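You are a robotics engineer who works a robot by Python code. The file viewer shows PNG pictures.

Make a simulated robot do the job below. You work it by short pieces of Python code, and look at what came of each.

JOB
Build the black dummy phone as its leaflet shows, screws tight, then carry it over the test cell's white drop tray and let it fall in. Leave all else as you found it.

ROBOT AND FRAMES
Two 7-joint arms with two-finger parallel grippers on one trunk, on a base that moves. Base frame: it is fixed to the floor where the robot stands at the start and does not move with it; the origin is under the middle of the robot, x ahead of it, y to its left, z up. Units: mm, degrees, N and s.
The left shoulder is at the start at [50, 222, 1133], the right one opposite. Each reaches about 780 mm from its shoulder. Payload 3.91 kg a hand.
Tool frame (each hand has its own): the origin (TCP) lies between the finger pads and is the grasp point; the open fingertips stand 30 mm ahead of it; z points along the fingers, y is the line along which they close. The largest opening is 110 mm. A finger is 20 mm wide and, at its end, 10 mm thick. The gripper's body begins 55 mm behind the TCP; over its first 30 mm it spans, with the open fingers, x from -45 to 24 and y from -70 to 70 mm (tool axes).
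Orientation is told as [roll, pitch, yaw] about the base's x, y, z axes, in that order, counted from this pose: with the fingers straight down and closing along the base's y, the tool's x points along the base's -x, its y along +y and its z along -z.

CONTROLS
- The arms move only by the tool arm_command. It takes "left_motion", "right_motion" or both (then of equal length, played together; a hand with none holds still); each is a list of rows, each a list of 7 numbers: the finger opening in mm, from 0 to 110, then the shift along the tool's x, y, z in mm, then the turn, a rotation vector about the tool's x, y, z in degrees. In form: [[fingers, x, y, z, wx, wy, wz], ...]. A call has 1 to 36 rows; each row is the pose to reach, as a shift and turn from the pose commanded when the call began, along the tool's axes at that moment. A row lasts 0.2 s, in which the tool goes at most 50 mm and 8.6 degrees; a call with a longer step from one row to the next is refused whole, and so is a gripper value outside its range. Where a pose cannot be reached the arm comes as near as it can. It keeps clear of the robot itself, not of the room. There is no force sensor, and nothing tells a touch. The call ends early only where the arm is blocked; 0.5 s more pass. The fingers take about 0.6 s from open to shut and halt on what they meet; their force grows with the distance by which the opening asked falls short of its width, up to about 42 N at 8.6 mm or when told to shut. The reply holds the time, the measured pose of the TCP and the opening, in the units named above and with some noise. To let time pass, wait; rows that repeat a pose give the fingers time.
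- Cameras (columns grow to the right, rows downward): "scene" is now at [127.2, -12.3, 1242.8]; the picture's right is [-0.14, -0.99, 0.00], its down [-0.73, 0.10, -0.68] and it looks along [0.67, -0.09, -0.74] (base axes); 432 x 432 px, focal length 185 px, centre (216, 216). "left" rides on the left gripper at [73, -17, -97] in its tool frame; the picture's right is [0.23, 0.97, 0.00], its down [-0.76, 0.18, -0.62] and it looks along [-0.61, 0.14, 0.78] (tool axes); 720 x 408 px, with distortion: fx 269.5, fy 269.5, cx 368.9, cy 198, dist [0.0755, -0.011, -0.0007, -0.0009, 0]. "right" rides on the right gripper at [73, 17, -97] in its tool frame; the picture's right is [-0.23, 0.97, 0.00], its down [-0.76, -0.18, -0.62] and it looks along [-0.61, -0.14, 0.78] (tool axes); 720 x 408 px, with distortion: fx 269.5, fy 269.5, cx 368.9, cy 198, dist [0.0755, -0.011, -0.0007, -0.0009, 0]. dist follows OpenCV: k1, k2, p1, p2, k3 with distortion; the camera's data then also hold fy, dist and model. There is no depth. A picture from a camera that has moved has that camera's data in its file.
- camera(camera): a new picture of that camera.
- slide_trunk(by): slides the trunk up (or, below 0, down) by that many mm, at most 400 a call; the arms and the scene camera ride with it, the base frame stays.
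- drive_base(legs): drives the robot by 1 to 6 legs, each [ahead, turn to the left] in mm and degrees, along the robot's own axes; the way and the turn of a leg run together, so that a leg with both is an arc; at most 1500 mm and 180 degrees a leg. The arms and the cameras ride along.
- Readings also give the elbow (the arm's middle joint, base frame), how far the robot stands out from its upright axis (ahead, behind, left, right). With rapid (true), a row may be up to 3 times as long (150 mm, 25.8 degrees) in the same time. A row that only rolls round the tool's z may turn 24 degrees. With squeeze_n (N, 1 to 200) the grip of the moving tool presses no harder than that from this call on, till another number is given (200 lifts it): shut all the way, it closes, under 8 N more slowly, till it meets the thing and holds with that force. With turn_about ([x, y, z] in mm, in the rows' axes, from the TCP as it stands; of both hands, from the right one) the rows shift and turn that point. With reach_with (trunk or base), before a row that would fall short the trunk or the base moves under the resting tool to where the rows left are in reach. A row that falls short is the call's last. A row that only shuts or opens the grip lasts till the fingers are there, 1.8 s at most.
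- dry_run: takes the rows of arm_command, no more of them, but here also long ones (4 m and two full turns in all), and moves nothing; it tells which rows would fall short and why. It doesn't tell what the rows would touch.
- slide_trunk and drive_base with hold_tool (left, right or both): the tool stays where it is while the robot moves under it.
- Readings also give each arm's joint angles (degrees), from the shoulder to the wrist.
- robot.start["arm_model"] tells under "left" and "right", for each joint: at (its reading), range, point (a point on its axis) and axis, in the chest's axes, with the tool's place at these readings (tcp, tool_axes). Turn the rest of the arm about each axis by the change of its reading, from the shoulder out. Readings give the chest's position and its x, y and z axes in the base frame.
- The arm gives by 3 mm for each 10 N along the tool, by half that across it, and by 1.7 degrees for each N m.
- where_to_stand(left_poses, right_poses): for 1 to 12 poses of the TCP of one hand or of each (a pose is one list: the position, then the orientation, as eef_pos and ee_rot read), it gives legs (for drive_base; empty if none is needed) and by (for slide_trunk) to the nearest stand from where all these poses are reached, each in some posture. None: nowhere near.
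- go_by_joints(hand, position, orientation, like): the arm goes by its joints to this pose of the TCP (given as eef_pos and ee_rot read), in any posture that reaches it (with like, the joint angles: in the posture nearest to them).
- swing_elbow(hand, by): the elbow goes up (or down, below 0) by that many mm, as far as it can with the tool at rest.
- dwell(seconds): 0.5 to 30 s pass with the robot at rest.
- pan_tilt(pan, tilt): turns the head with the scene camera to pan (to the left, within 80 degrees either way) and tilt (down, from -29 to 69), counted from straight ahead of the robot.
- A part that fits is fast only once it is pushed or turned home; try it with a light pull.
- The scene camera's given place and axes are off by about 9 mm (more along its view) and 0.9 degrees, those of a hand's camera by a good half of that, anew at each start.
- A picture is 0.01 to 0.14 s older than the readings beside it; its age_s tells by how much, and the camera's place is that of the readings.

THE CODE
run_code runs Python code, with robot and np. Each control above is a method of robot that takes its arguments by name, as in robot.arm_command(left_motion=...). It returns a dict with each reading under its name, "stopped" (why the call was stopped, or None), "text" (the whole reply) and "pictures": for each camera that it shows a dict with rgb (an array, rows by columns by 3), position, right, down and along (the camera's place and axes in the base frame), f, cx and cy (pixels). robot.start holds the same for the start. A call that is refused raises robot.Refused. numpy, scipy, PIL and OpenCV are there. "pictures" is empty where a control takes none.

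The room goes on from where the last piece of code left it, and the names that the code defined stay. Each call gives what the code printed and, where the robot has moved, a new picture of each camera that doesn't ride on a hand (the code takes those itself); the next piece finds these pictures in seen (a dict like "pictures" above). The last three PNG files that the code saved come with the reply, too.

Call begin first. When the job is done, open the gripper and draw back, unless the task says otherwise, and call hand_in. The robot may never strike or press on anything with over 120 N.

Request:
begin()

```text
The code runs in /workdir/runs/start0.
clock: 0.0
left_eef_pos: [465.3, -2.9, 1012.2]
left_ee_rot: [0.0, 0.0, 0.1]
left_opening: 110.0
left_joint angles: [86.6, 8.6, -71.7, 78.9, 83.0, -106.7, 68.8]
left_elbow: [348.1, 248.3, 1121.2]
right_eef_pos: [314.0, -252.7, 1107.8]
right_ee_rot: [0.0, 0.0, 0.1]
right_opening: 110.0
right_joint angles: [-10.4, 128.9, 32.1, 123.4, -48.6, 82.5, -134.6]
right_elbow: [99.9, -446.8, 1321.4]
trunk travel left (down, up): [-375.0, 107.0]
robot x, y, heading: [1.8, 0.3, 0.1]
stands out: [511.0, 293.0, 315.0, 521.0]
chest position: [0.3, 0.4, 1133.1]
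chest axes: [[1.0, 0.0, 0.0], [0.0, 1.0, 0.0], [0.0, 0.0, 1.0]]
head pan, tilt: [-8.1, 47.4]
at 0 s; pictures: scene
```

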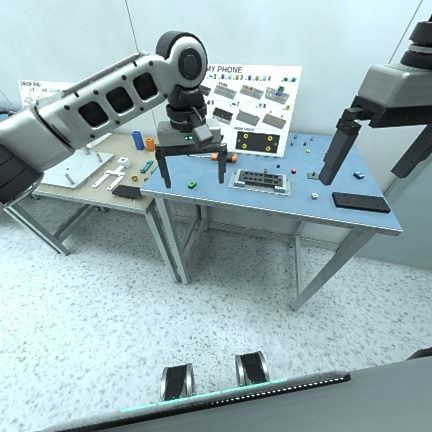

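```python
import numpy as np, cv2, json
from PIL import Image
print({k:v for k,v in robot.start.items() if k not in('pictures','text')})
def save(p,name,scale=1):
    im=Image.fromarray(p['rgb'])
    if scale!=1: im=im.resize((int(im.width*scale),int(im.height*scale)),Image.LANCZOS)
    im.save(name)
for c in ['scene','left','right']:
    r=robot.camera(camera=c)
    p=r['pictures'][c]
    print({k:v for k,v in p.items() if k!='rgb'})
    save(p,c+'.png',2 if c!='scene' else 2.5)
print(r['text'])
```

```text
{'stopped': None, 'clock': 0.0, 'left_eef_pos': [465.3, -2.9, 1012.2], 'left_ee_rot': [0.0, 0.0, 0.1], 'left_opening': 110.0, 'left_joint angles': [86.6, 8.6, -71.7, 78.9, 83.0, -106.7, 68.8], 'left_elbow': [348.1, 248.3, 1121.2], 'right_eef_pos': [314.0, -252.7, 1107.8], 'right_ee_rot': [0.0, 0.0, 0.1], 'right_opening': 110.0, 'right_joint angles': [-10.4, 128.9, 32.1, 123.4, -48.6, 82.5, -134.6], 'right_elbow': [99.9, -446.8, 1321.4], 'trunk travel left (down, up)': [-375.0, 107.0], 'robot x, y, heading': [1.8, 0.3, 0.1], 'stands out': [511.0, 293.0, 315.0, 521.0], 'chest position': [0.3, 0.4, 1133.1], 'chest axes': [[1.0, 0.0, 0.0], [0.0, 1.0, 0.0], [0.0, 0.0, 1.0]], 'head pan, tilt': [-8.1, 47.4], 'arm_model': {'left': {'at': [86.59, 8.6, -71.74, 78.89, 83.03, -106.7, 68.83], 'range': [[-66.0, 170.0], [-23.0, 147.0], [-147.0, 147.0], [2.0, 144.0], [-164.0, 164.0], [-115.0, 115.0], [-172.0, 172.0]], 'point': [[50.0, 157.8, 0.0], [50.0, 222.2, 0.0], [138.1, 235.6, -5.3], [346.9, 248.0, -11.4], [397.7, 172.2, 12.7], [465.8, -2.6, 69.0], [465.8, -2.6, 14.0]], 'axis': [[0.0, -1.0, 0.0], [0.0595, 0.0, 0.9982], [-0.987, -0.1495, 0.0588], [-0.0097, -0.3098, -0.9508], [-0.3475, 0.8926, -0.2873], [-0.9319, -0.3627, 0.0001], [0.0001, 0.0, 1.0]], 'slides': [False, False, False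, False, False, False, False], 'tcp': [465.7, -2.6, -121.0], 'tool_axes': [[-1.0, -0.0017, 0.0001], [-0.0017, 1.0, 0.0], [-0.0001, 0.0, -1.0]]}, 'right': {'at': [-10.4, 128.9, 32.06, 123.43, -48.62, 82.53, -134.55], 'range': [[-66.0, 170.0], [-23.0, 147.0], [-147.0, 147.0], [2.0, 144.0], [-164.0, 164.0], [-115.0, 115.0], [-172.0, 172.0]], 'point': [[50.0, -157.8, 0.0], [50.0, -222.2, 0.0], [60.1, -291.7, 55.1], [101.9, -447.2, 188.9], [177.9, -391.3, 190.1], [314.1, -252.9, 164.9], [314.1, -252.8, 109.9]], 'axis': [[0.0, -1.0, 0.0], [-0.9836, 0.0, 0.1805], [0.1133, -0.7783, 0.6176], [-0.4031, 0.5322, 0.7445], [0.6954, 0.707, -0.1288], [-0.7129, 0.7013, 0.0006], [0.0004, 0.0012, -1.0]], 'slides': [False, False, False, False, False, False, False], 'tcp': [314.1, -252.7, -25.1], 'tool_axes': [[-1.0, -0.0004, -0.0004], [-0.0004, 1.0, 0.0012], [0.0004, 0.0012, -1.0]]}}}
{'position': array([ 127.2,  -12.3, 1242.8]), 'right': array([-0.1401, -0.9901,  0.    ]), 'down': array([-0.7286,  0.1031, -0.6772]), 'along': array([ 0.6705, -0.0949, -0.7358]), 'f': 185.1, 'cx': 216.0, 'cy': 216.0, 'age_s': 0.027}
{'position': array([ 393.2,  -19.7, 1109.2]), 'right': array([-2.281e-01,  9.737e-01,  9.000e-04]), 'down': array([0.7615, 0.1777, 0.6234]), 'along': array([ 0.6068,  0.1429, -0.7819]), 'f': 269.5, 'cx': 368.9, 'cy': 198.0, 'fy': 269.5, 'dist': array([ 0.0755, -0.011 , -0.0007, -0.0009,  0.    ]), 'model': 'radial', 'age_s': 0.023}
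{'position': array([ 241.7, -235.2, 1206.5]), 'right': array([0.226 , 0.9741, 0.0021]), 'down': array([ 0.7614, -0.178 ,  0.6233]), 'along': array([ 0.6075, -0.1392, -0.782 ]), 'f': 269.5, 'cx': 368.9, 'cy': 198.0, 'fy': 269.5, 'dist': array([ 0.0755, -0.011 , -0.0007, -0.0009,  0.    ]), 'model': 'radial', 'age_s': 0.027}
taken
at 0 s; pictures: scene.png, left.png, right.png
```

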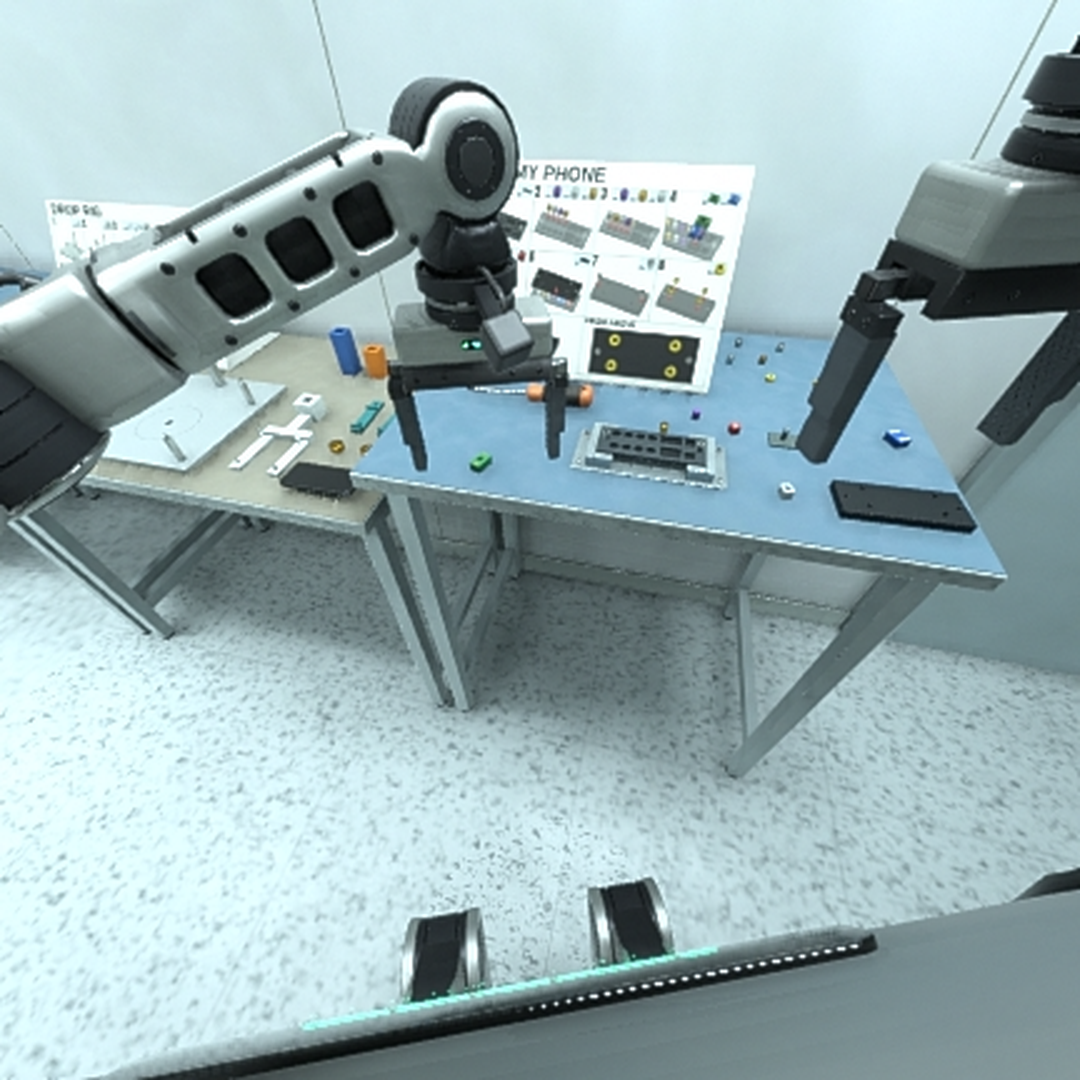

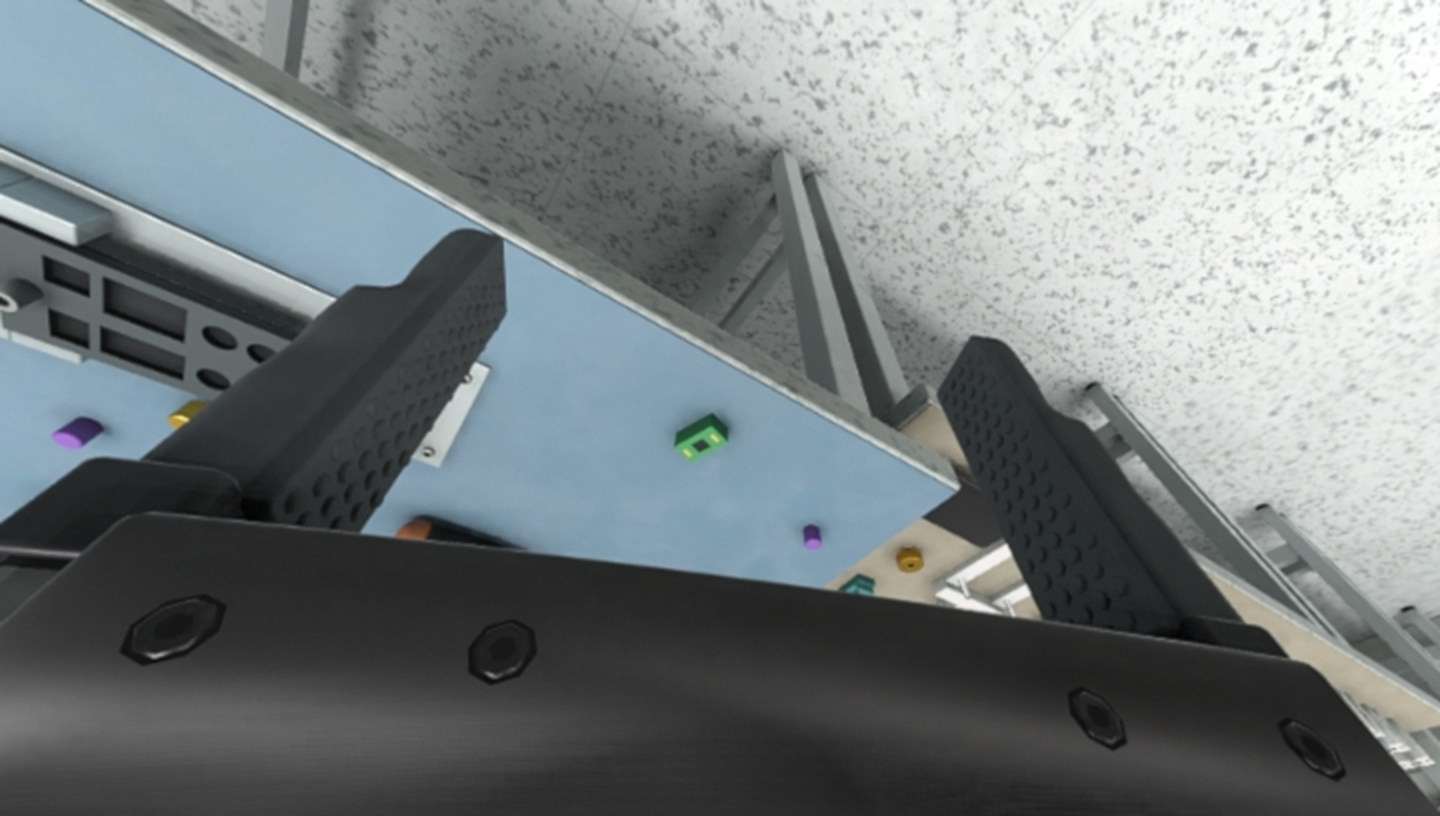

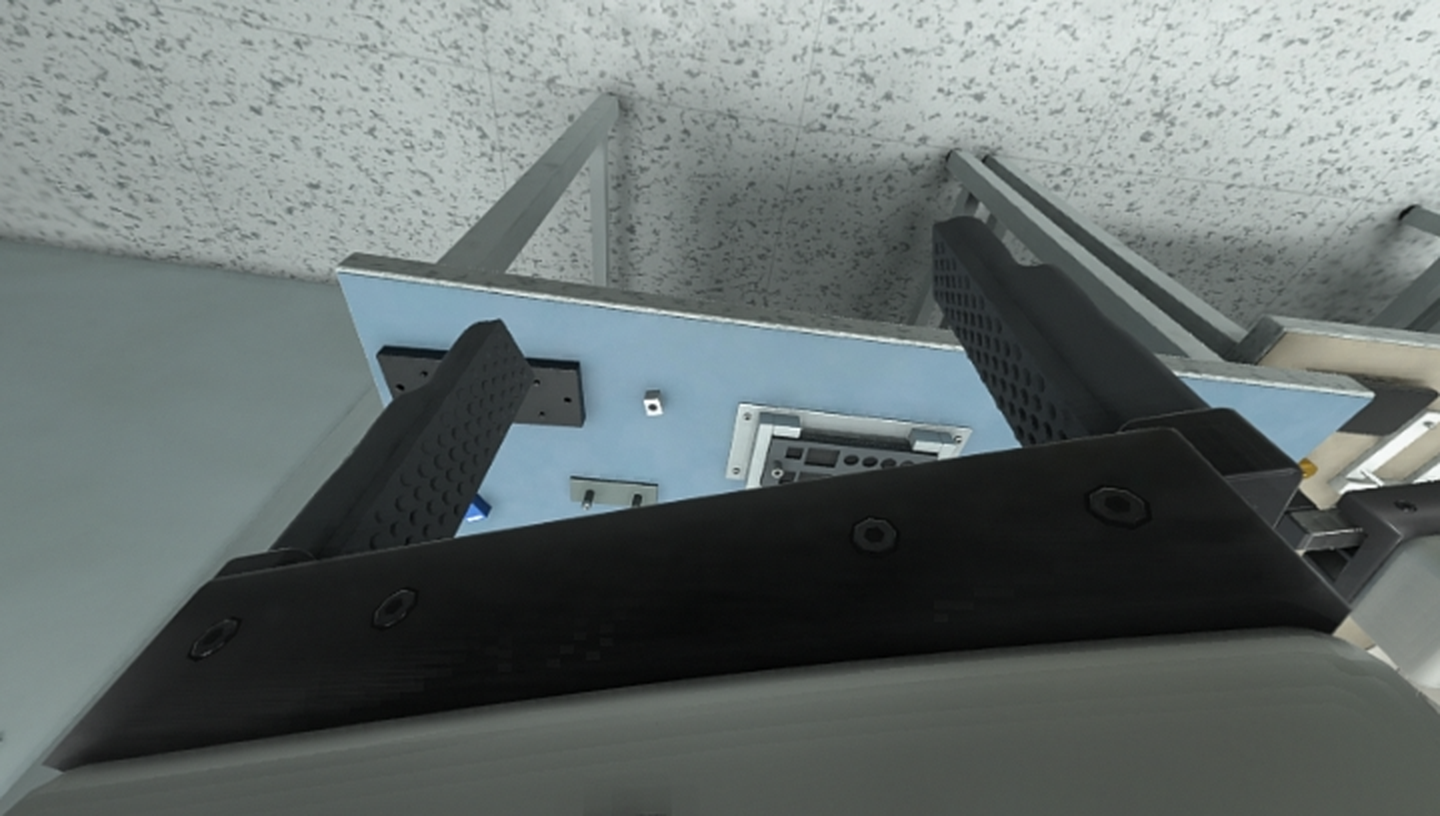

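```python
from scipy.spatial.transform import Rotation as Rot
R0=np.diag([-1.,1,-1])
def rpy2R(rpy): return Rot.from_euler('xyz',rpy,degrees=True).as_matrix()@R0
def R2rpy(R): return Rot.from_matrix(R@R0.T).as_euler('xyz',degrees=True)
def ray(p,u,v):
    if 'dist' in p:
        K=np.array([[p['f'],0,p['cx']],[0,p['fy'],p['cy']],[0,0,1.]])
        x,y=cv2.undistortPointsIter(np.array([[[u,v]]],float),K,np.array(p['dist']),None,None,(3,50,1e-9))[0,0] if hasattr(cv2,'undistortPointsIter') else cv2.undistortPoints(np.array([[[u,v]]],float),K,np.array(p['dist']))[0,0]
    else:
        x,y=(u-p['cx'])/p['f'],(v-p['cy'])/p['f']
    d=x*np.array(p['right'])+y*np.array(p['down'])+np.array(p['along'])
    return np.array(p['position'],float),d/np.linalg.norm(d)
def onz(p,u,v,z):
    o,d=ray(p,u,v); return o+d*(z-o[2])/d[2]
def tri(obs):
    A=np.zeros((3,3));b=np.zeros(3);rs=[]
    for p,u,v in obs:
        o,d=ray(p,u,v);M=np.eye(3)-np.outer(d,d);A+=M;b+=M@o;rs.append((o,M))
    X=np.linalg.solve(A,b)
    return X,[round(float(np.linalg.norm(M@(X-o))),2) for o,M in rs]
def proj(p,X):
    X=np.atleast_2d(np.array(X,float))
    Rc=np.array([p['right'],p['down'],p['along']])
    c=(X-np.array(p['position']))@Rc.T
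    x=c[:,0]/c[:,2];y=c[:,1]/c[:,2]
    if 'dist' in p:
        k1,k2,p1,p2,k3=p['dist'];r2=x*x+y*y
        f=1+k1*r2+k2*r2*r2+k3*r2**3
        x,y=x*f+2*p1*x*y+p2*(r2+2*x*x),y*f+p1*(r2+2*y*y)+2*p2*x*y
    return np.stack([x*p['f']+p['cx'],y*p.get('fy',p['f'])+p['cy']],1)
np.set_printoptions(precision=2,suppress=True,linewidth=160)
P={c:robot.camera(camera=c)['pictures'][c] for c in ['scene','left','right']}
print('green',tri([(P['scene'],192.4,184.4),(P['left'],351,218.5)]))
print('corner L',tri([(P['scene'],352/2.5,474/2.5),(P['left'],479,243),(P['right'],686,197)]))
print('corner R',tri([(P['scene'],1004/2.5,576/2.5),(P['right'],168,135)]))
print('white',tri([(P['scene'],786/2.5,489/2.5),(P['right'],326.5,202)]))
ims=[]
for pan,tilt in [(70,25),(35,25),(-40,25),(-78,25)]:
    r=robot.pan_tilt(pan=pan,tilt=tilt)
    p=robot.camera(camera='scene')['pictures']['scene']
    ims.append(p['rgb'])
Image.fromarray(np.vstack([np.hstack(ims[:2]),np.hstack(ims[2:])])).resize((1600,1600),Image.LANCZOS).save('pan.png')
r=robot.pan_tilt(pan=-8,tilt=40)
print(r['text'])
```

```text
green (array([589.33,   1.24, 893.47]), [6.33, 6.33])
corner L (array([599.58, 157.22, 882.88]), [4.49, 8.97, 4.57])
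corner R (array([ 343.34, -516.3 ,  877.23]), [4.53, 4.53])
white (array([ 492.48, -358.67,  880.5 ]), [4.17, 4.17])
clock: 8.4
left_eef_pos: [465.3, -2.9, 1012.2]
left_ee_rot: [0.0, 0.0, 0.1]
left_opening: 110.0
left_joint angles: [86.6, 8.6, -71.7, 78.9, 83.0, -106.7, 68.8]
left_elbow: [348.1, 248.3, 1121.2]
right_eef_pos: [314.0, -252.7, 1107.8]
right_ee_rot: [0.0, 0.0, 0.1]
right_opening: 110.0
right_joint angles: [-10.4, 128.9, 32.1, 123.4, -48.6, 82.5, -134.6]
right_elbow: [99.9, -446.8, 1321.4]
trunk travel left (down, up): [-375.0, 107.0]
robot x, y, heading: [1.8, 0.3, 0.1]
stands out: [511.0, 293.0, 315.0, 521.0]
chest position: [0.3, 0.4, 1133.1]
chest axes: [[1.0, 0.0, 0.0], [0.0, 1.0, 0.0], [0.0, 0.0, 1.0]]
head pan, tilt: [-8.1, 40.0]
at 8 s; pictures: scene, pan.png
```

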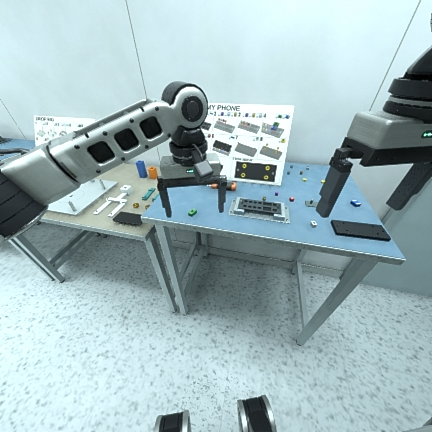

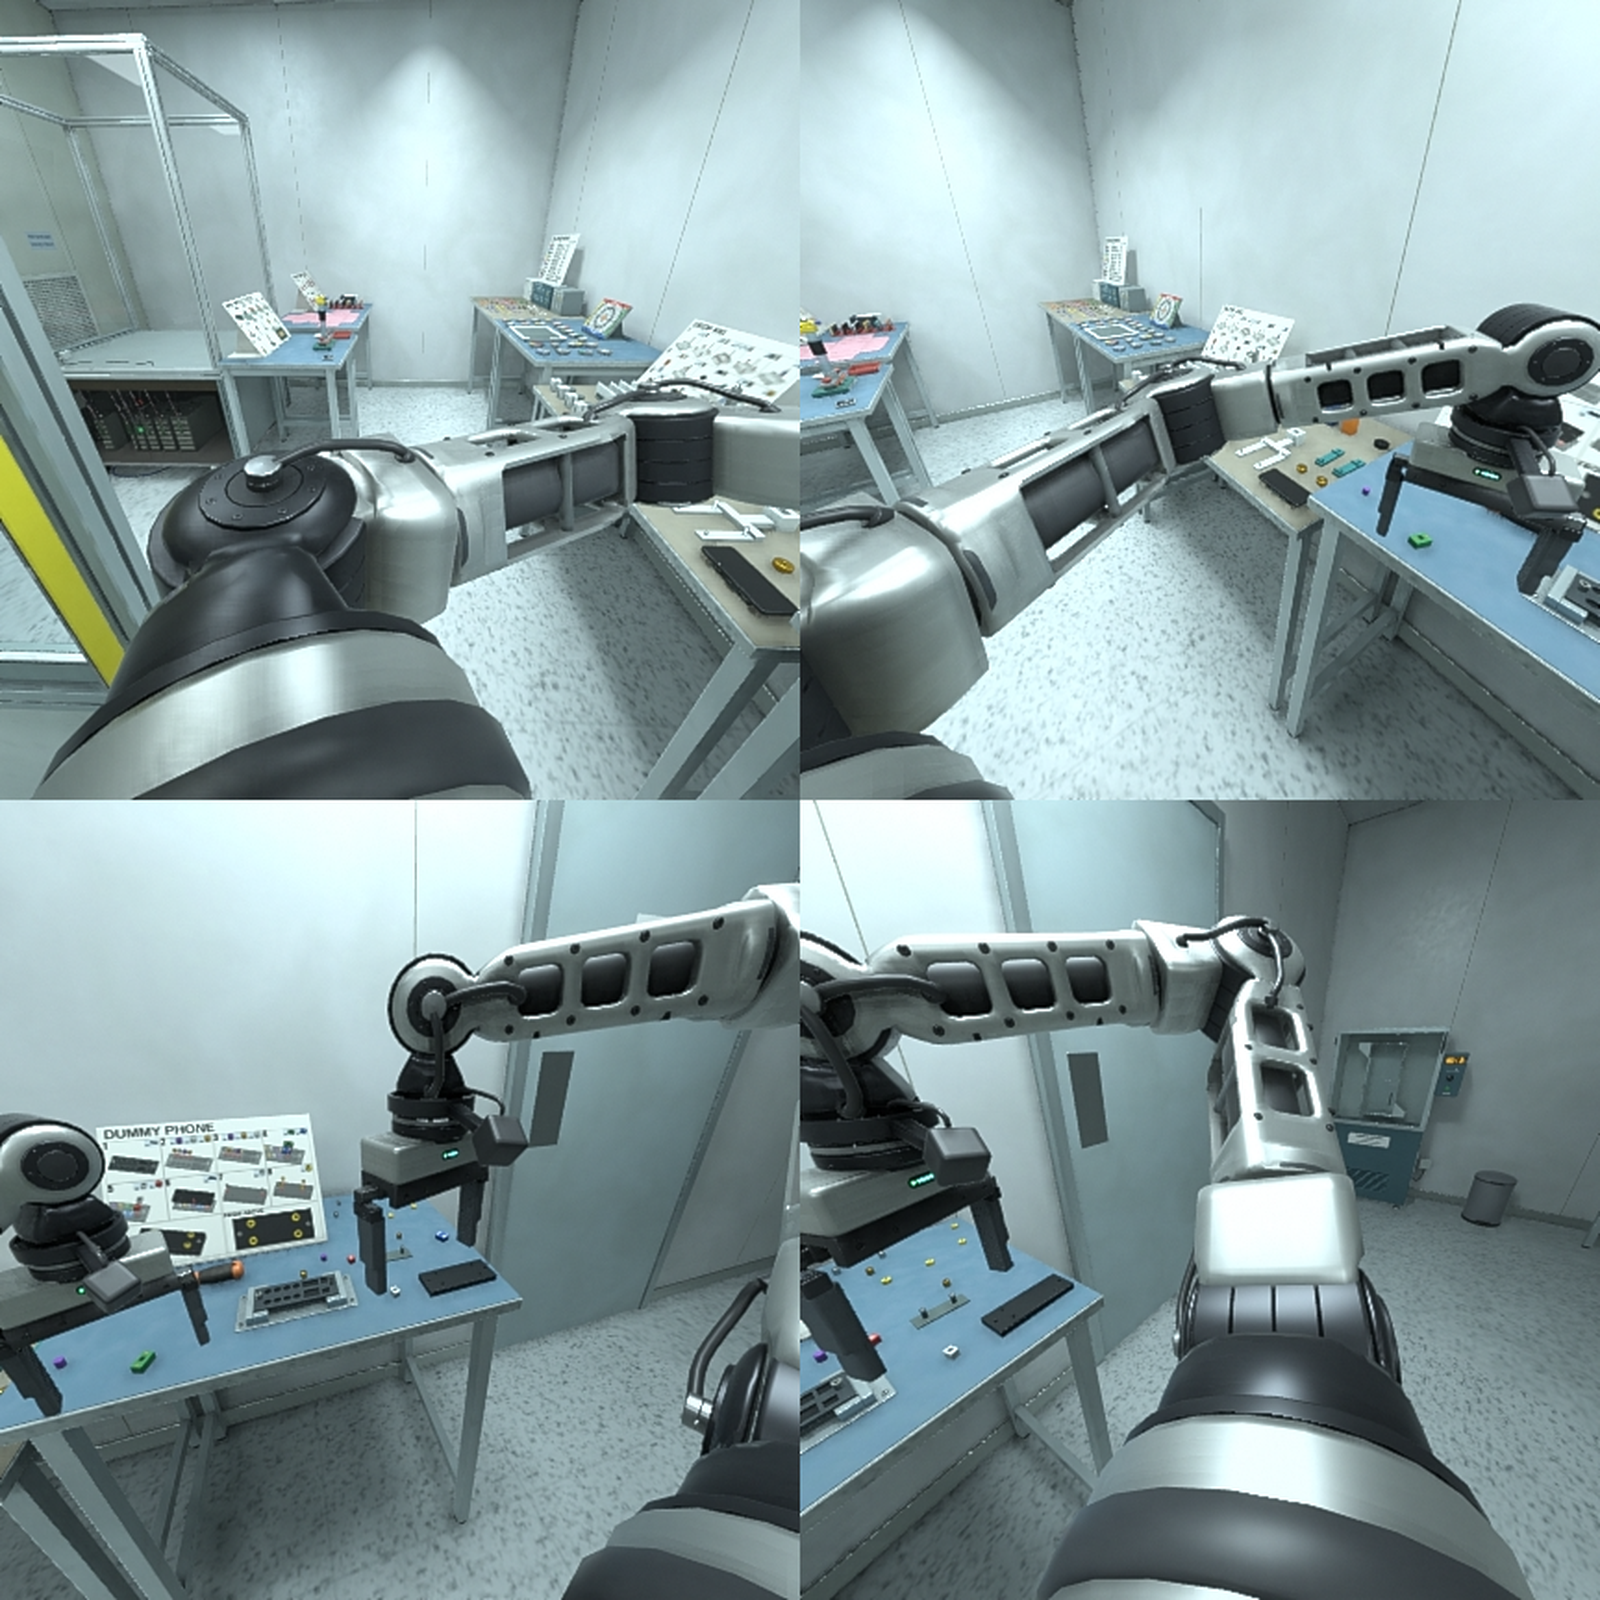

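```python
s=P['scene']
n=np.array([0.934,-0.357,0]);t=np.array([0.357,0.934,0])
for nm,(u,v) in dict(leafBR=(710,393),leafBL=(545,378),backR=(836,338),jigFL=(570,466),jigFR=(727,488),jigBR=(722,437),cover=(903,508),blue=(897,438),drv=(565,398),s1=(738,343),s2=(780,348),wheelL=(445,950),).items():
    X=onz(s,u/2.5,v/2.5,880 if 'wheel' not in nm else 80);print(nm,X,'n,t',X@n,X@t)
for X in [[599.58,157.22,882.88],[343.34,-516.3,877.23]]: print(np.array(X)@n,np.array(X)@t)
import inspect
print([m for m in dir(robot) if not m.startswith('_')])
```

```text
leafBR [ 719.8  -354.69  880.  ] n,t 798.9214604271217 -74.30928075900101
leafBL [ 799.41 -115.37  880.  ] n,t 787.836051222404 177.62945021274126
backR [ 868.09 -649.59  880.  ] n,t 1042.703543145102 -296.8056503806019
jigFL [ 576.97 -113.81  880.  ] n,t 579.5196950814566 99.6787986961851
jigFR [ 509.83 -290.9   880.  ] n,t 580.0308995951219 -89.68895870993258
jigBR [ 609.37 -326.85  880.  ] n,t 685.8387253706649 -87.73106326807827
cover [ 448.93 -475.01  880.  ] n,t 588.882818391963 -283.39068274513244
blue [ 574.42 -557.53  880.  ] n,t 735.549640127785 -315.66493322412873
drv [ 736.35 -136.    880.  ] n,t 736.3011283429663 135.84999019649933
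s1 [ 873.65 -468.27  880.  ] n,t 983.1645490738377 -125.47335184999446
s2 [ 845.22 -531.73  880.  ] n,t 979.2637688371046 -194.89252938130332
wheelL [173.96 161.54  80.  ] n,t 104.80694126446689 212.98604845464263
503.88018000000005 360.89354000000003
504.99866 -359.65182
['Refused', 'start']
at 8 s; pictures: none, as the robot has not moved
```

```python
HD=-20.9
RW=Rot.from_euler('z',HD,degrees=True).as_matrix()   # W -> base
last={}
def upd(r):
    global last
    last=r; return r
def pose(h,r=None):
    r=r or last
    return RW.T@np.array(r[h+'_eef_pos'],float), RW.T@rpy2R(r[h+'_ee_rot'])
def toW(p):
    q=dict(p)
    for k in ['position','right','down','along']: q[k]=RW.T@np.array(p[k],float)
    return q
def cam(c):
    r=robot.camera(camera=c); q=toW(r['pictures'][c]); q['r']={k:v for k,v in r.items() if k not in('pictures','text')}; q['name']=c
    return q
def st(h=None):
    for hh in ([h] if h else ['left','right']):
        p,R=pose(hh);print(hh,'W',p,'rpy',R2rpy(R),'open',last[hh+'_opening'],'q',last[hh+'_joint angles'],'elb',RW.T@np.array(last[hh+'_elbow']))
    print('t',last['clock'],'stopped',last.get('stopped'))
r=upd(robot.drive_base(legs=[[0,-21.0],[130,0]]))
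print(r['text']);st()
r=upd(robot.pan_tilt(pan=0,tilt=40))
print(robot.camera(camera='left').keys())
```

```text
clock: 11.1
left_eef_pos: [556.9, -216.2, 1012.2]
left_ee_rot: [0.0, 0.0, -21.0]
left_opening: 110.0
left_joint angles: [86.6, 8.6, -71.7, 78.9, 83.0, -106.7, 68.8]
left_elbow: [534.2, 59.8, 1122.3]
right_eef_pos: [324.9, -396.1, 1107.3]
right_ee_rot: [0.1, 0.0, -20.9]
right_opening: 110.0
right_joint angles: [-10.5, 128.9, 32.1, 123.4, -48.7, 82.5, -134.5]
right_elbow: [56.7, -502.4, 1322.6]
trunk travel left (down, up): [-375.0, 107.0]
robot x, y, heading: [124.8, -48.4, -21.0]
stands out: [511.0, 293.0, 315.0, 521.0]
chest position: [122.4, -46.8, 1131.4]
chest axes: [[0.9334, -0.3589, -0.0003], [0.3589, 0.9334, 0.0], [0.0003, -0.0001, 1.0]]
head pan, tilt: [-8.1, 40.0]
left W [ 597.39   -3.31 1012.2 ] rpy [ 0.   0.  -0.1] open 110.0 q [86.6, 8.6, -71.7, 78.9, 83.0, -106.7, 68.8] elb [ 477.72  246.43 1122.3 ]
right W [ 444.83 -254.13 1107.3 ] rpy [0.1 0.  0. ] open 110.0 q [-10.5, 128.9, 32.1, 123.4, -48.7, 82.5, -134.5] elb [ 232.19 -449.12 1322.6 ]
t 11.1 stopped None
dict_keys(['stopped', 'text', 'taken', 'pictures'])
at 12 s; pictures: scene
```

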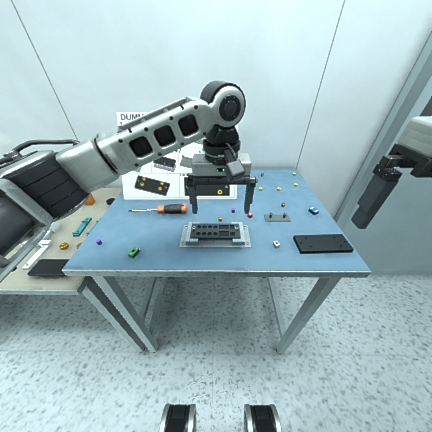

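```python
cmd={h:list(pose(h)) for h in['left','right']}
grip={'left':110.,'right':110.}
def mkrows(h,wps,step=40,astep=7.5):
    p0,Rr0=cmd[h]; p,R=p0.copy(),Rr0.copy(); g=grip[h]; rows=[];poses=[]
    for w in wps:
        p1=np.array(w.get('p',p),float) if w.get('p') is not None else p
        R1=w.get('R') if w.get('R') is not None else R
        g1=w.get('g') if w.get('g') is not None else g
        rv=Rot.from_matrix(R.T@R1).as_rotvec()
        ang=np.degrees(np.linalg.norm(rv)); a=w.get('astep') or astep
        N=max(w.get('n') or 1,int(np.ceil(np.linalg.norm(p1-p)/(w.get('step') or step)-1e-9)),int(np.ceil(ang/a-1e-9)))
        for i in range(1,N+1):
            f=i/N; poses.append((p+(p1-p)*f,R@Rot.from_rotvec(rv*f).as_matrix(),g1))
        p,R,g=p1,R1,g1
    return poses
def rel(h,poses):
    p0,Rr0=cmd[h]
    return [[float(g)]+[float(x) for x in Rr0.T@(p-p0)]+[float(x) for x in Rot.from_matrix(Rr0.T@R).as_rotvec(degrees=True)] for p,R,g in poses]
def run(h,poses,**kw):
    i=0
    while i<len(poses):
        ch=[]
        for q in poses[i:i+36]:
            if ch and np.degrees(np.linalg.norm(Rot.from_matrix(cmd[h][1].T@q[1]).as_rotvec()))>170: break
            ch.append(q)
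        r=upd(robot.arm_command(**{h+'_motion':rel(h,ch)},**kw))
        grip[h]=ch[-1][2]
        if r['stopped']:
            cmd[h]=list(pose(h)); print('STOPPED',r['stopped']); return False
        cmd[h]=[ch[-1][0].copy(),ch[-1][1].copy()]; i+=len(ch)
    return True
def toR(o): 
    if o is None: return None
    o=np.array(o,float); return o if o.shape==(3,3) else rpy2R(o)
def mv(h,p=None,o=None,g=None,step=40,astep=7.5,n=None,**kw):
    ok=run(h,mkrows(h,[dict(p=p,R=toR(o),g=g,n=n)],step,astep),**kw)
    return ok
def dry(h,wps):
    poses=mkrows(h,[dict(p=w[0],R=toR(w[1])) for w in wps],step=60,astep=15)
    r=robot.dry_run(**{h+'_motion':rel(h,poses[:36])}); return r['text']
def err(h):
    p,R=pose(h); return p-cmd[h][0], Rot.from_matrix(R@cmd[h][1].T).as_rotvec(degrees=True)
print(dry('left',[([560,130,1070],[0,-50,0])]))
mv('left',[560,130,1070],[0,-50,0]);st('left');print(err('left'))
L1=cam('left');S1=cam('scene')
def show(p,name,scale=2,box=None,flip=False,gamma=1):
    a=p['rgb'] if isinstance(p,dict) else p
    if box: a=a[box[1]:box[3],box[0]:box[2]]
    if gamma!=1: a=(255*(a/255.)**gamma).astype(np.uint8)
    if flip: a=a[::-1,::-1]
    im=Image.fromarray(np.ascontiguousarray(a)); im=im.resize((int(im.width*scale),int(im.height*scale)),Image.BICUBIC); im.save(name); return np.array(im)
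show(L1,'a.png',2);show(S1,'b.png',3);
```

```text
every row is in reach
left W [ 559.49  130.69 1069.5 ] rpy [ -0.1 -50.1  -0.3] open 110.0 q [91.0, 44.8, -77.3, 136.6, 49.8, -97.3, 84.9] elb [ 407.32  415.65 1147.7 ]
t 14.0 stopped None
(array([-0.51,  0.69, -0.5 ]), array([-0.06, -0.1 , -0.38]))
at 14 s; pictures: scene, a.png, b.png
```

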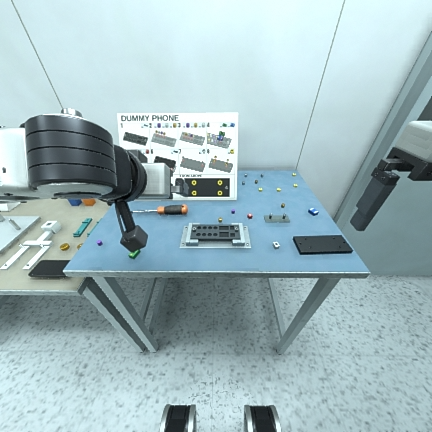

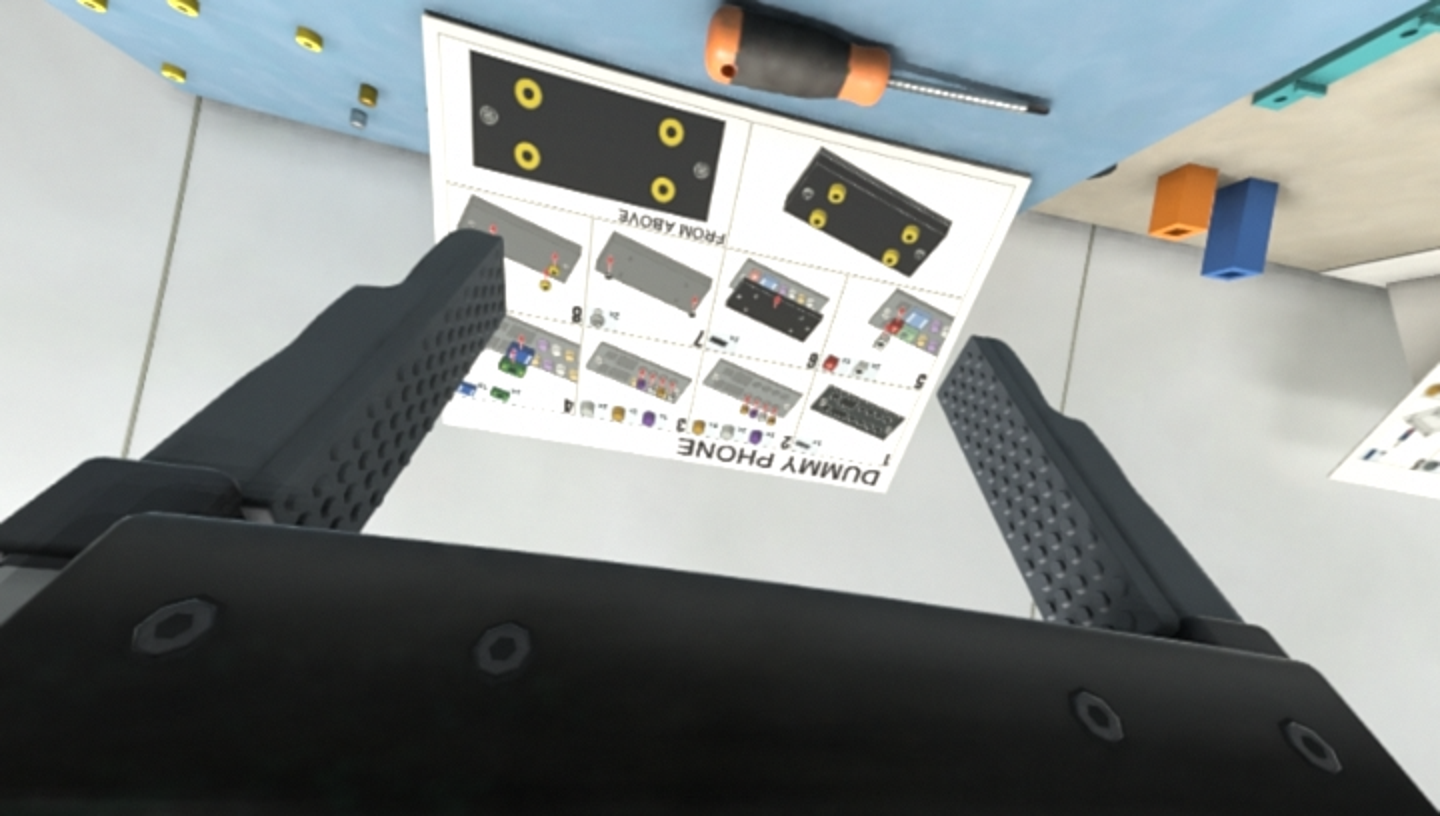

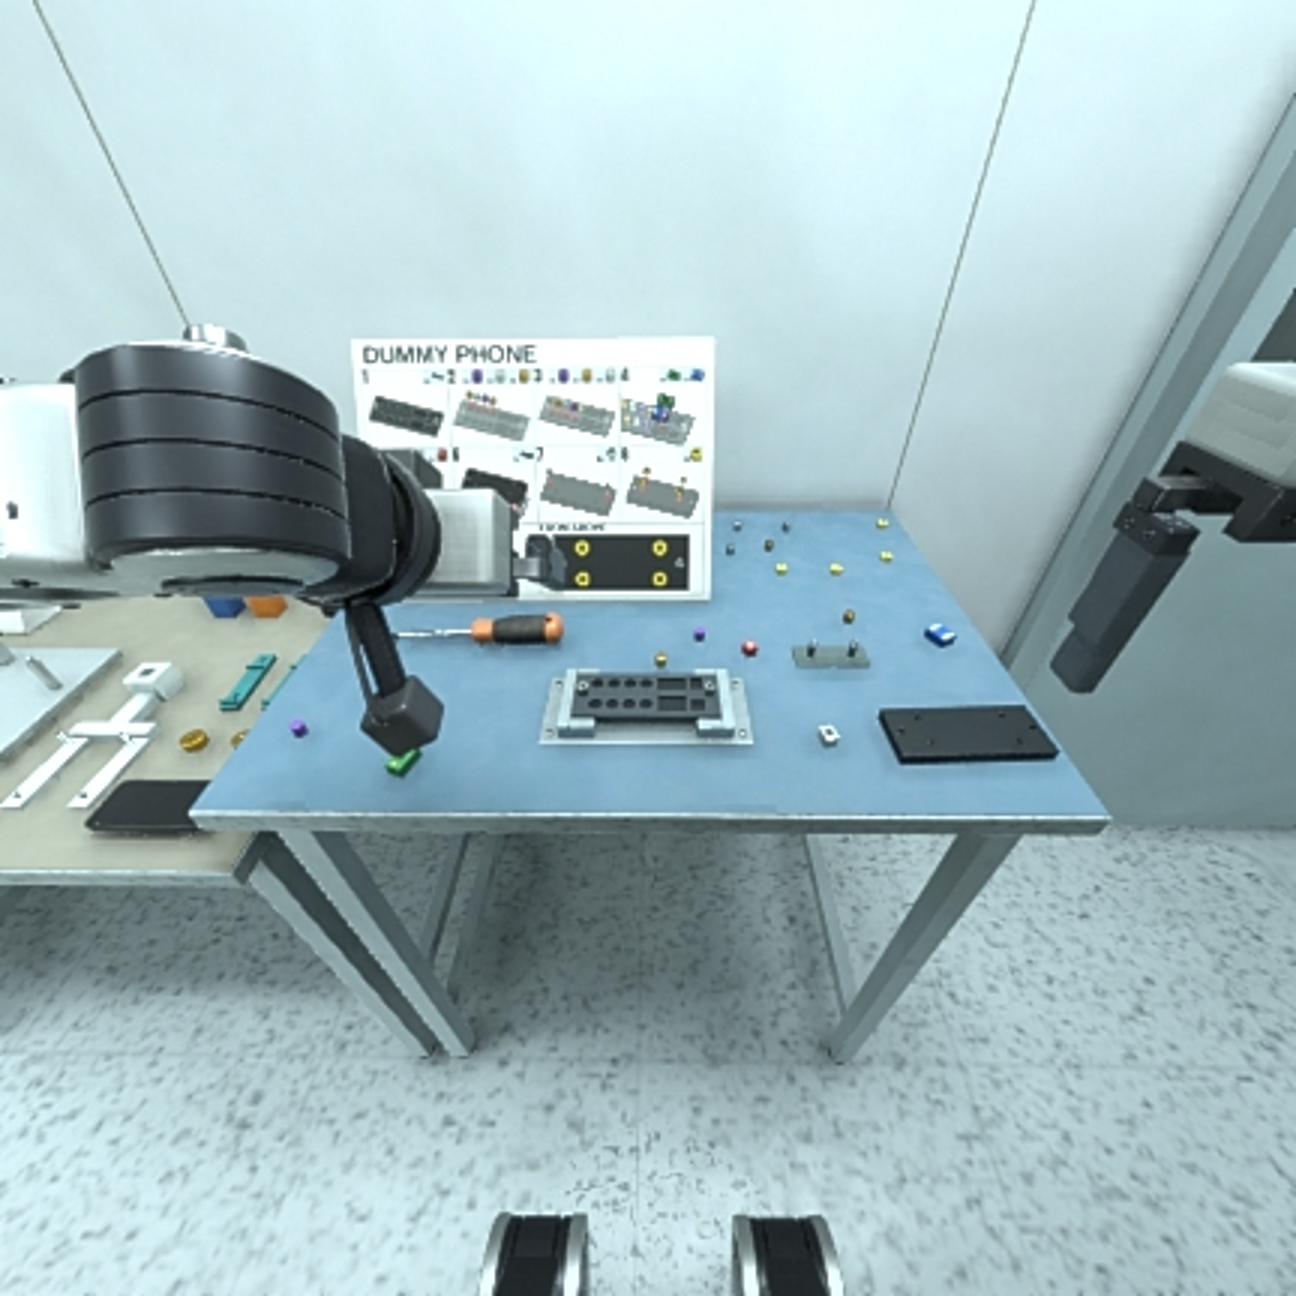

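```python
print('BR',tri([(L1,423/2,13/2),(S1,711/3,599/3)]))
print('TR',tri([(L1,444/2,423/2),(S1,714/3,337/3)]))
print('TL',tri([(L1,886/2,491/2),(S1,351/3,339/3)]))
print('BL',onz(L1,1031/2,177/2,880),onz(L1,423/2,13/2,880))
for nm,(u,v) in dict(a=(737,526),b=(785,527),c=(730,550),d=(769,545),y1=(882,523),y2=(886,556),y3=(836,569),y4=(782,569),br=(849,616),blue=(940,634),red=(750,648),pur=(699,635),gold=(660,659),wh=(829,735),pur2=(298,728),gr=(403,765),cover=(968,733),hold=(831,657)).items():
    print(nm,onz(S1,u/3,v/3,884))
print(tri([(L1,309/2,39/2),(S1,782/3,569/3)]),tri([(L1,368/2,95/2),(S1,769/3,545/3)]),tri([(L1,173/2,73/2),(S1,882/3,523/3)]))
```

```text
BR (array([841.69, -83.05, 852.15]), [3.43, 3.43])
TR (array([ 966.09,  -74.  , 1127.83]), [3.51, 3.51])
TL (array([ 961.06,  339.61, 1124.49]), [11.32, 11.32])
BL [786.7  336.16 880.  ] [786.04 -57.43 880.  ]
a [ 981.94 -129.32  884.  ]
b [ 978.74 -196.93  884.  ]
c [ 914.87 -111.58  884.  ]
d [ 927.95 -165.62  884.  ]
y1 [ 990.31 -338.22  884.  ]
y2 [ 898.78 -313.61  884.  ]
y3 [ 867.22 -239.94  884.  ]
y4 [ 867.44 -171.76  884.  ]
br [ 768.16 -228.59  884.  ]
blue [ 735.38 -317.87  884.  ]
red [ 712.5  -109.06  884.  ]
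pur [734.48 -57.17 884.  ]
gold [695.28 -14.32 884.  ]
wh [ 592.75 -161.7   884.  ]
pur2 [602.46 311.62 884.  ]
gr [560.94 203.81 884.  ]
cover [ 594.69 -285.58  884.  ]
hold [ 697.84 -190.33  884.  ]
(array([ 900.01, -182.25,  860.83]), [2.57, 2.57]) (array([ 963.99, -175.41,  861.94]), [1.55, 1.55]) (array([1015.32, -351.44,  868.3 ]), [2.63, 2.63])
at 14 s; pictures: none, as the robot has not moved
```

```python
print(dry('left',[([720,140,1130],[0,-62,0])]))
mv('left',[720,140,1130],[0,-62,0]);st('left');print(err('left'))
L2=cam('left')
show(L2,'a.png',2,flip=False);
```

```text
every row is in reach
left W [ 719.46  140.93 1129.7 ] rpy [  0.1 -62.   -0.4] open 110.0 q [93.8, 39.2, -78.6, 105.2, 40.0, -76.3, 67.4] elb [ 425.26  395.85 1153.  ]
t 16.0 stopped None
(array([-0.54,  0.93, -0.3 ]), array([ 0.05, -0.  , -0.31]))
at 16 s; pictures: scene, a.png
```

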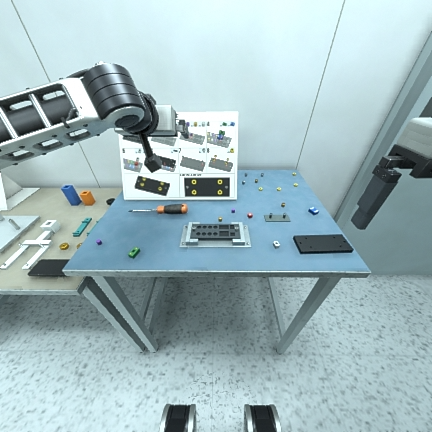

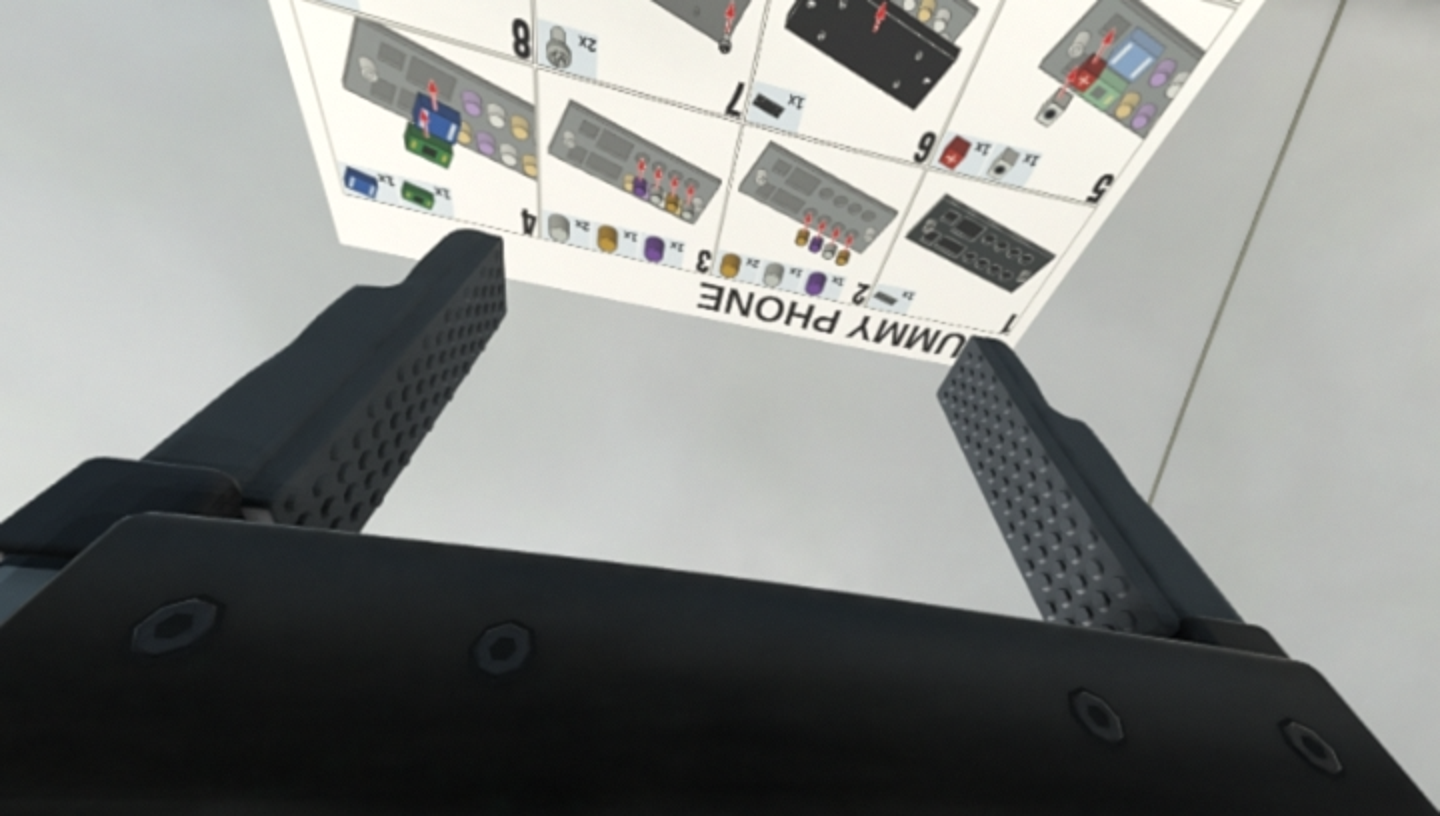

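```python
pts=[]
for a,b in [((444,423),(341,243)),((649,419),(654,248)),((699,427),(730,265)),((832,363),(955,152)),((598,318),(558,48)),((719,341),(768,105)),((466,389),(361,182)),((755,437),(816,283))]:
    X,e=tri([(L1,a[0]/2,a[1]/2),(L2,b[0]/2,b[1]/2)]);print(X,e);pts.append(X)
pts=np.array(pts)
B0=onz(L1,423/2,13/2,880);B1=onz(L1,1031/2,177/2,880)
def rect(p,O,ex,ey,w,h,s):
    # O: top-left, ex right, ey down, w,h mm, s px/mm
    xs,ys=np.meshgrid((np.arange(int(w*s))+.5)/s,(np.arange(int(h*s))+.5)/s)
    X=np.array(O)[None]+xs.reshape(-1,1)*np.array(ex)[None]+ys.reshape(-1,1)*np.array(ey)[None]
    uv=proj(p,X).reshape(xs.shape+(2,)).astype(np.float32)
    return cv2.remap(p['rgb'],uv[...,0],uv[...,1],cv2.INTER_CUBIC)
A=np.c_[pts[:,2],np.ones(len(pts))];print(np.linalg.lstsq(A,pts[:,0],rcond=None)[0])
```

```text
[ 940.65  -61.73 1126.23] [1.25, 1.25]
[ 890.98  107.23 1092.84] [0.02, 0.02]
[ 897.48  148.55 1092.52] [0.97, 0.97]
[ 885.83  249.57 1017.56] [1.95, 1.95]
[ 874.01   54.82 1021.19] [0.03, 0.03]
[ 875.53  150.33 1020.06] [1.08, 1.08]
[ 918.26  -42.49 1093.45] [1.57, 1.57]
[ 906.59  199.09 1092.35] [1.38, 1.38]
[  0.45 414.21]
at 16 s; pictures: none, as the robot has not moved
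```

```python
ln=np.array([-0.912,0,0.41]);lup=np.array([0.41,0,0.912])
def lp(t,z,off): return np.array([414+0.45*z,t,z])+ln*off
LF={}
for key,(t,z) in dict(a=(210,1095),b=(110,1095),c=(20,1095),d=(20,1018),e=(130,1018),f=(270,1018)).items():
    ok=mv('left',lp(t,z,78),[0,-66,0]); 
    print(key,ok,err('left'))
    if not ok: break
    LF[key]=(cam('left'),t,z)
def lrect(k,s=6):
    p,t,z=LF[k]; O=lp(t+85,z,0)+lup*25
    return rect(p,O,[0,-1,0],-lup,200,105,s)
Image.fromarray(np.vstack([lrect('a'),lrect('b')])).save('a.png')
Image.fromarray(np.vstack([lrect('c'),lrect('d')])).save('b.png')
Image.fromarray(np.vstack([lrect('f'),lrect('e')])).save('c.png')
```

```text
a True (array([ 0.35,  1.75, -0.08]), array([ 0.2 , -0.1 , -0.24]))
b True (array([-2.61,  0.75,  3.22]), array([ 0.2 , -0.1 ,  0.06]))
c True (array([-0.6 , -1.71, -0.48]), array([ 0.16, -0.1 , -0.33]))
d True (array([-1.09, -0.79, -1.68]), array([ 0.16, -0.1 , -0.33]))
e True (array([ 0.54,  2.12, -1.18]), array([ 0.16, -0.1 , -0.43]))
f True (array([-1.5 ,  1.46,  1.72]), array([ 0.12, -0.1 , -0.43]))
at 23 s; pictures: scene, a.png, b.png, c.png
```

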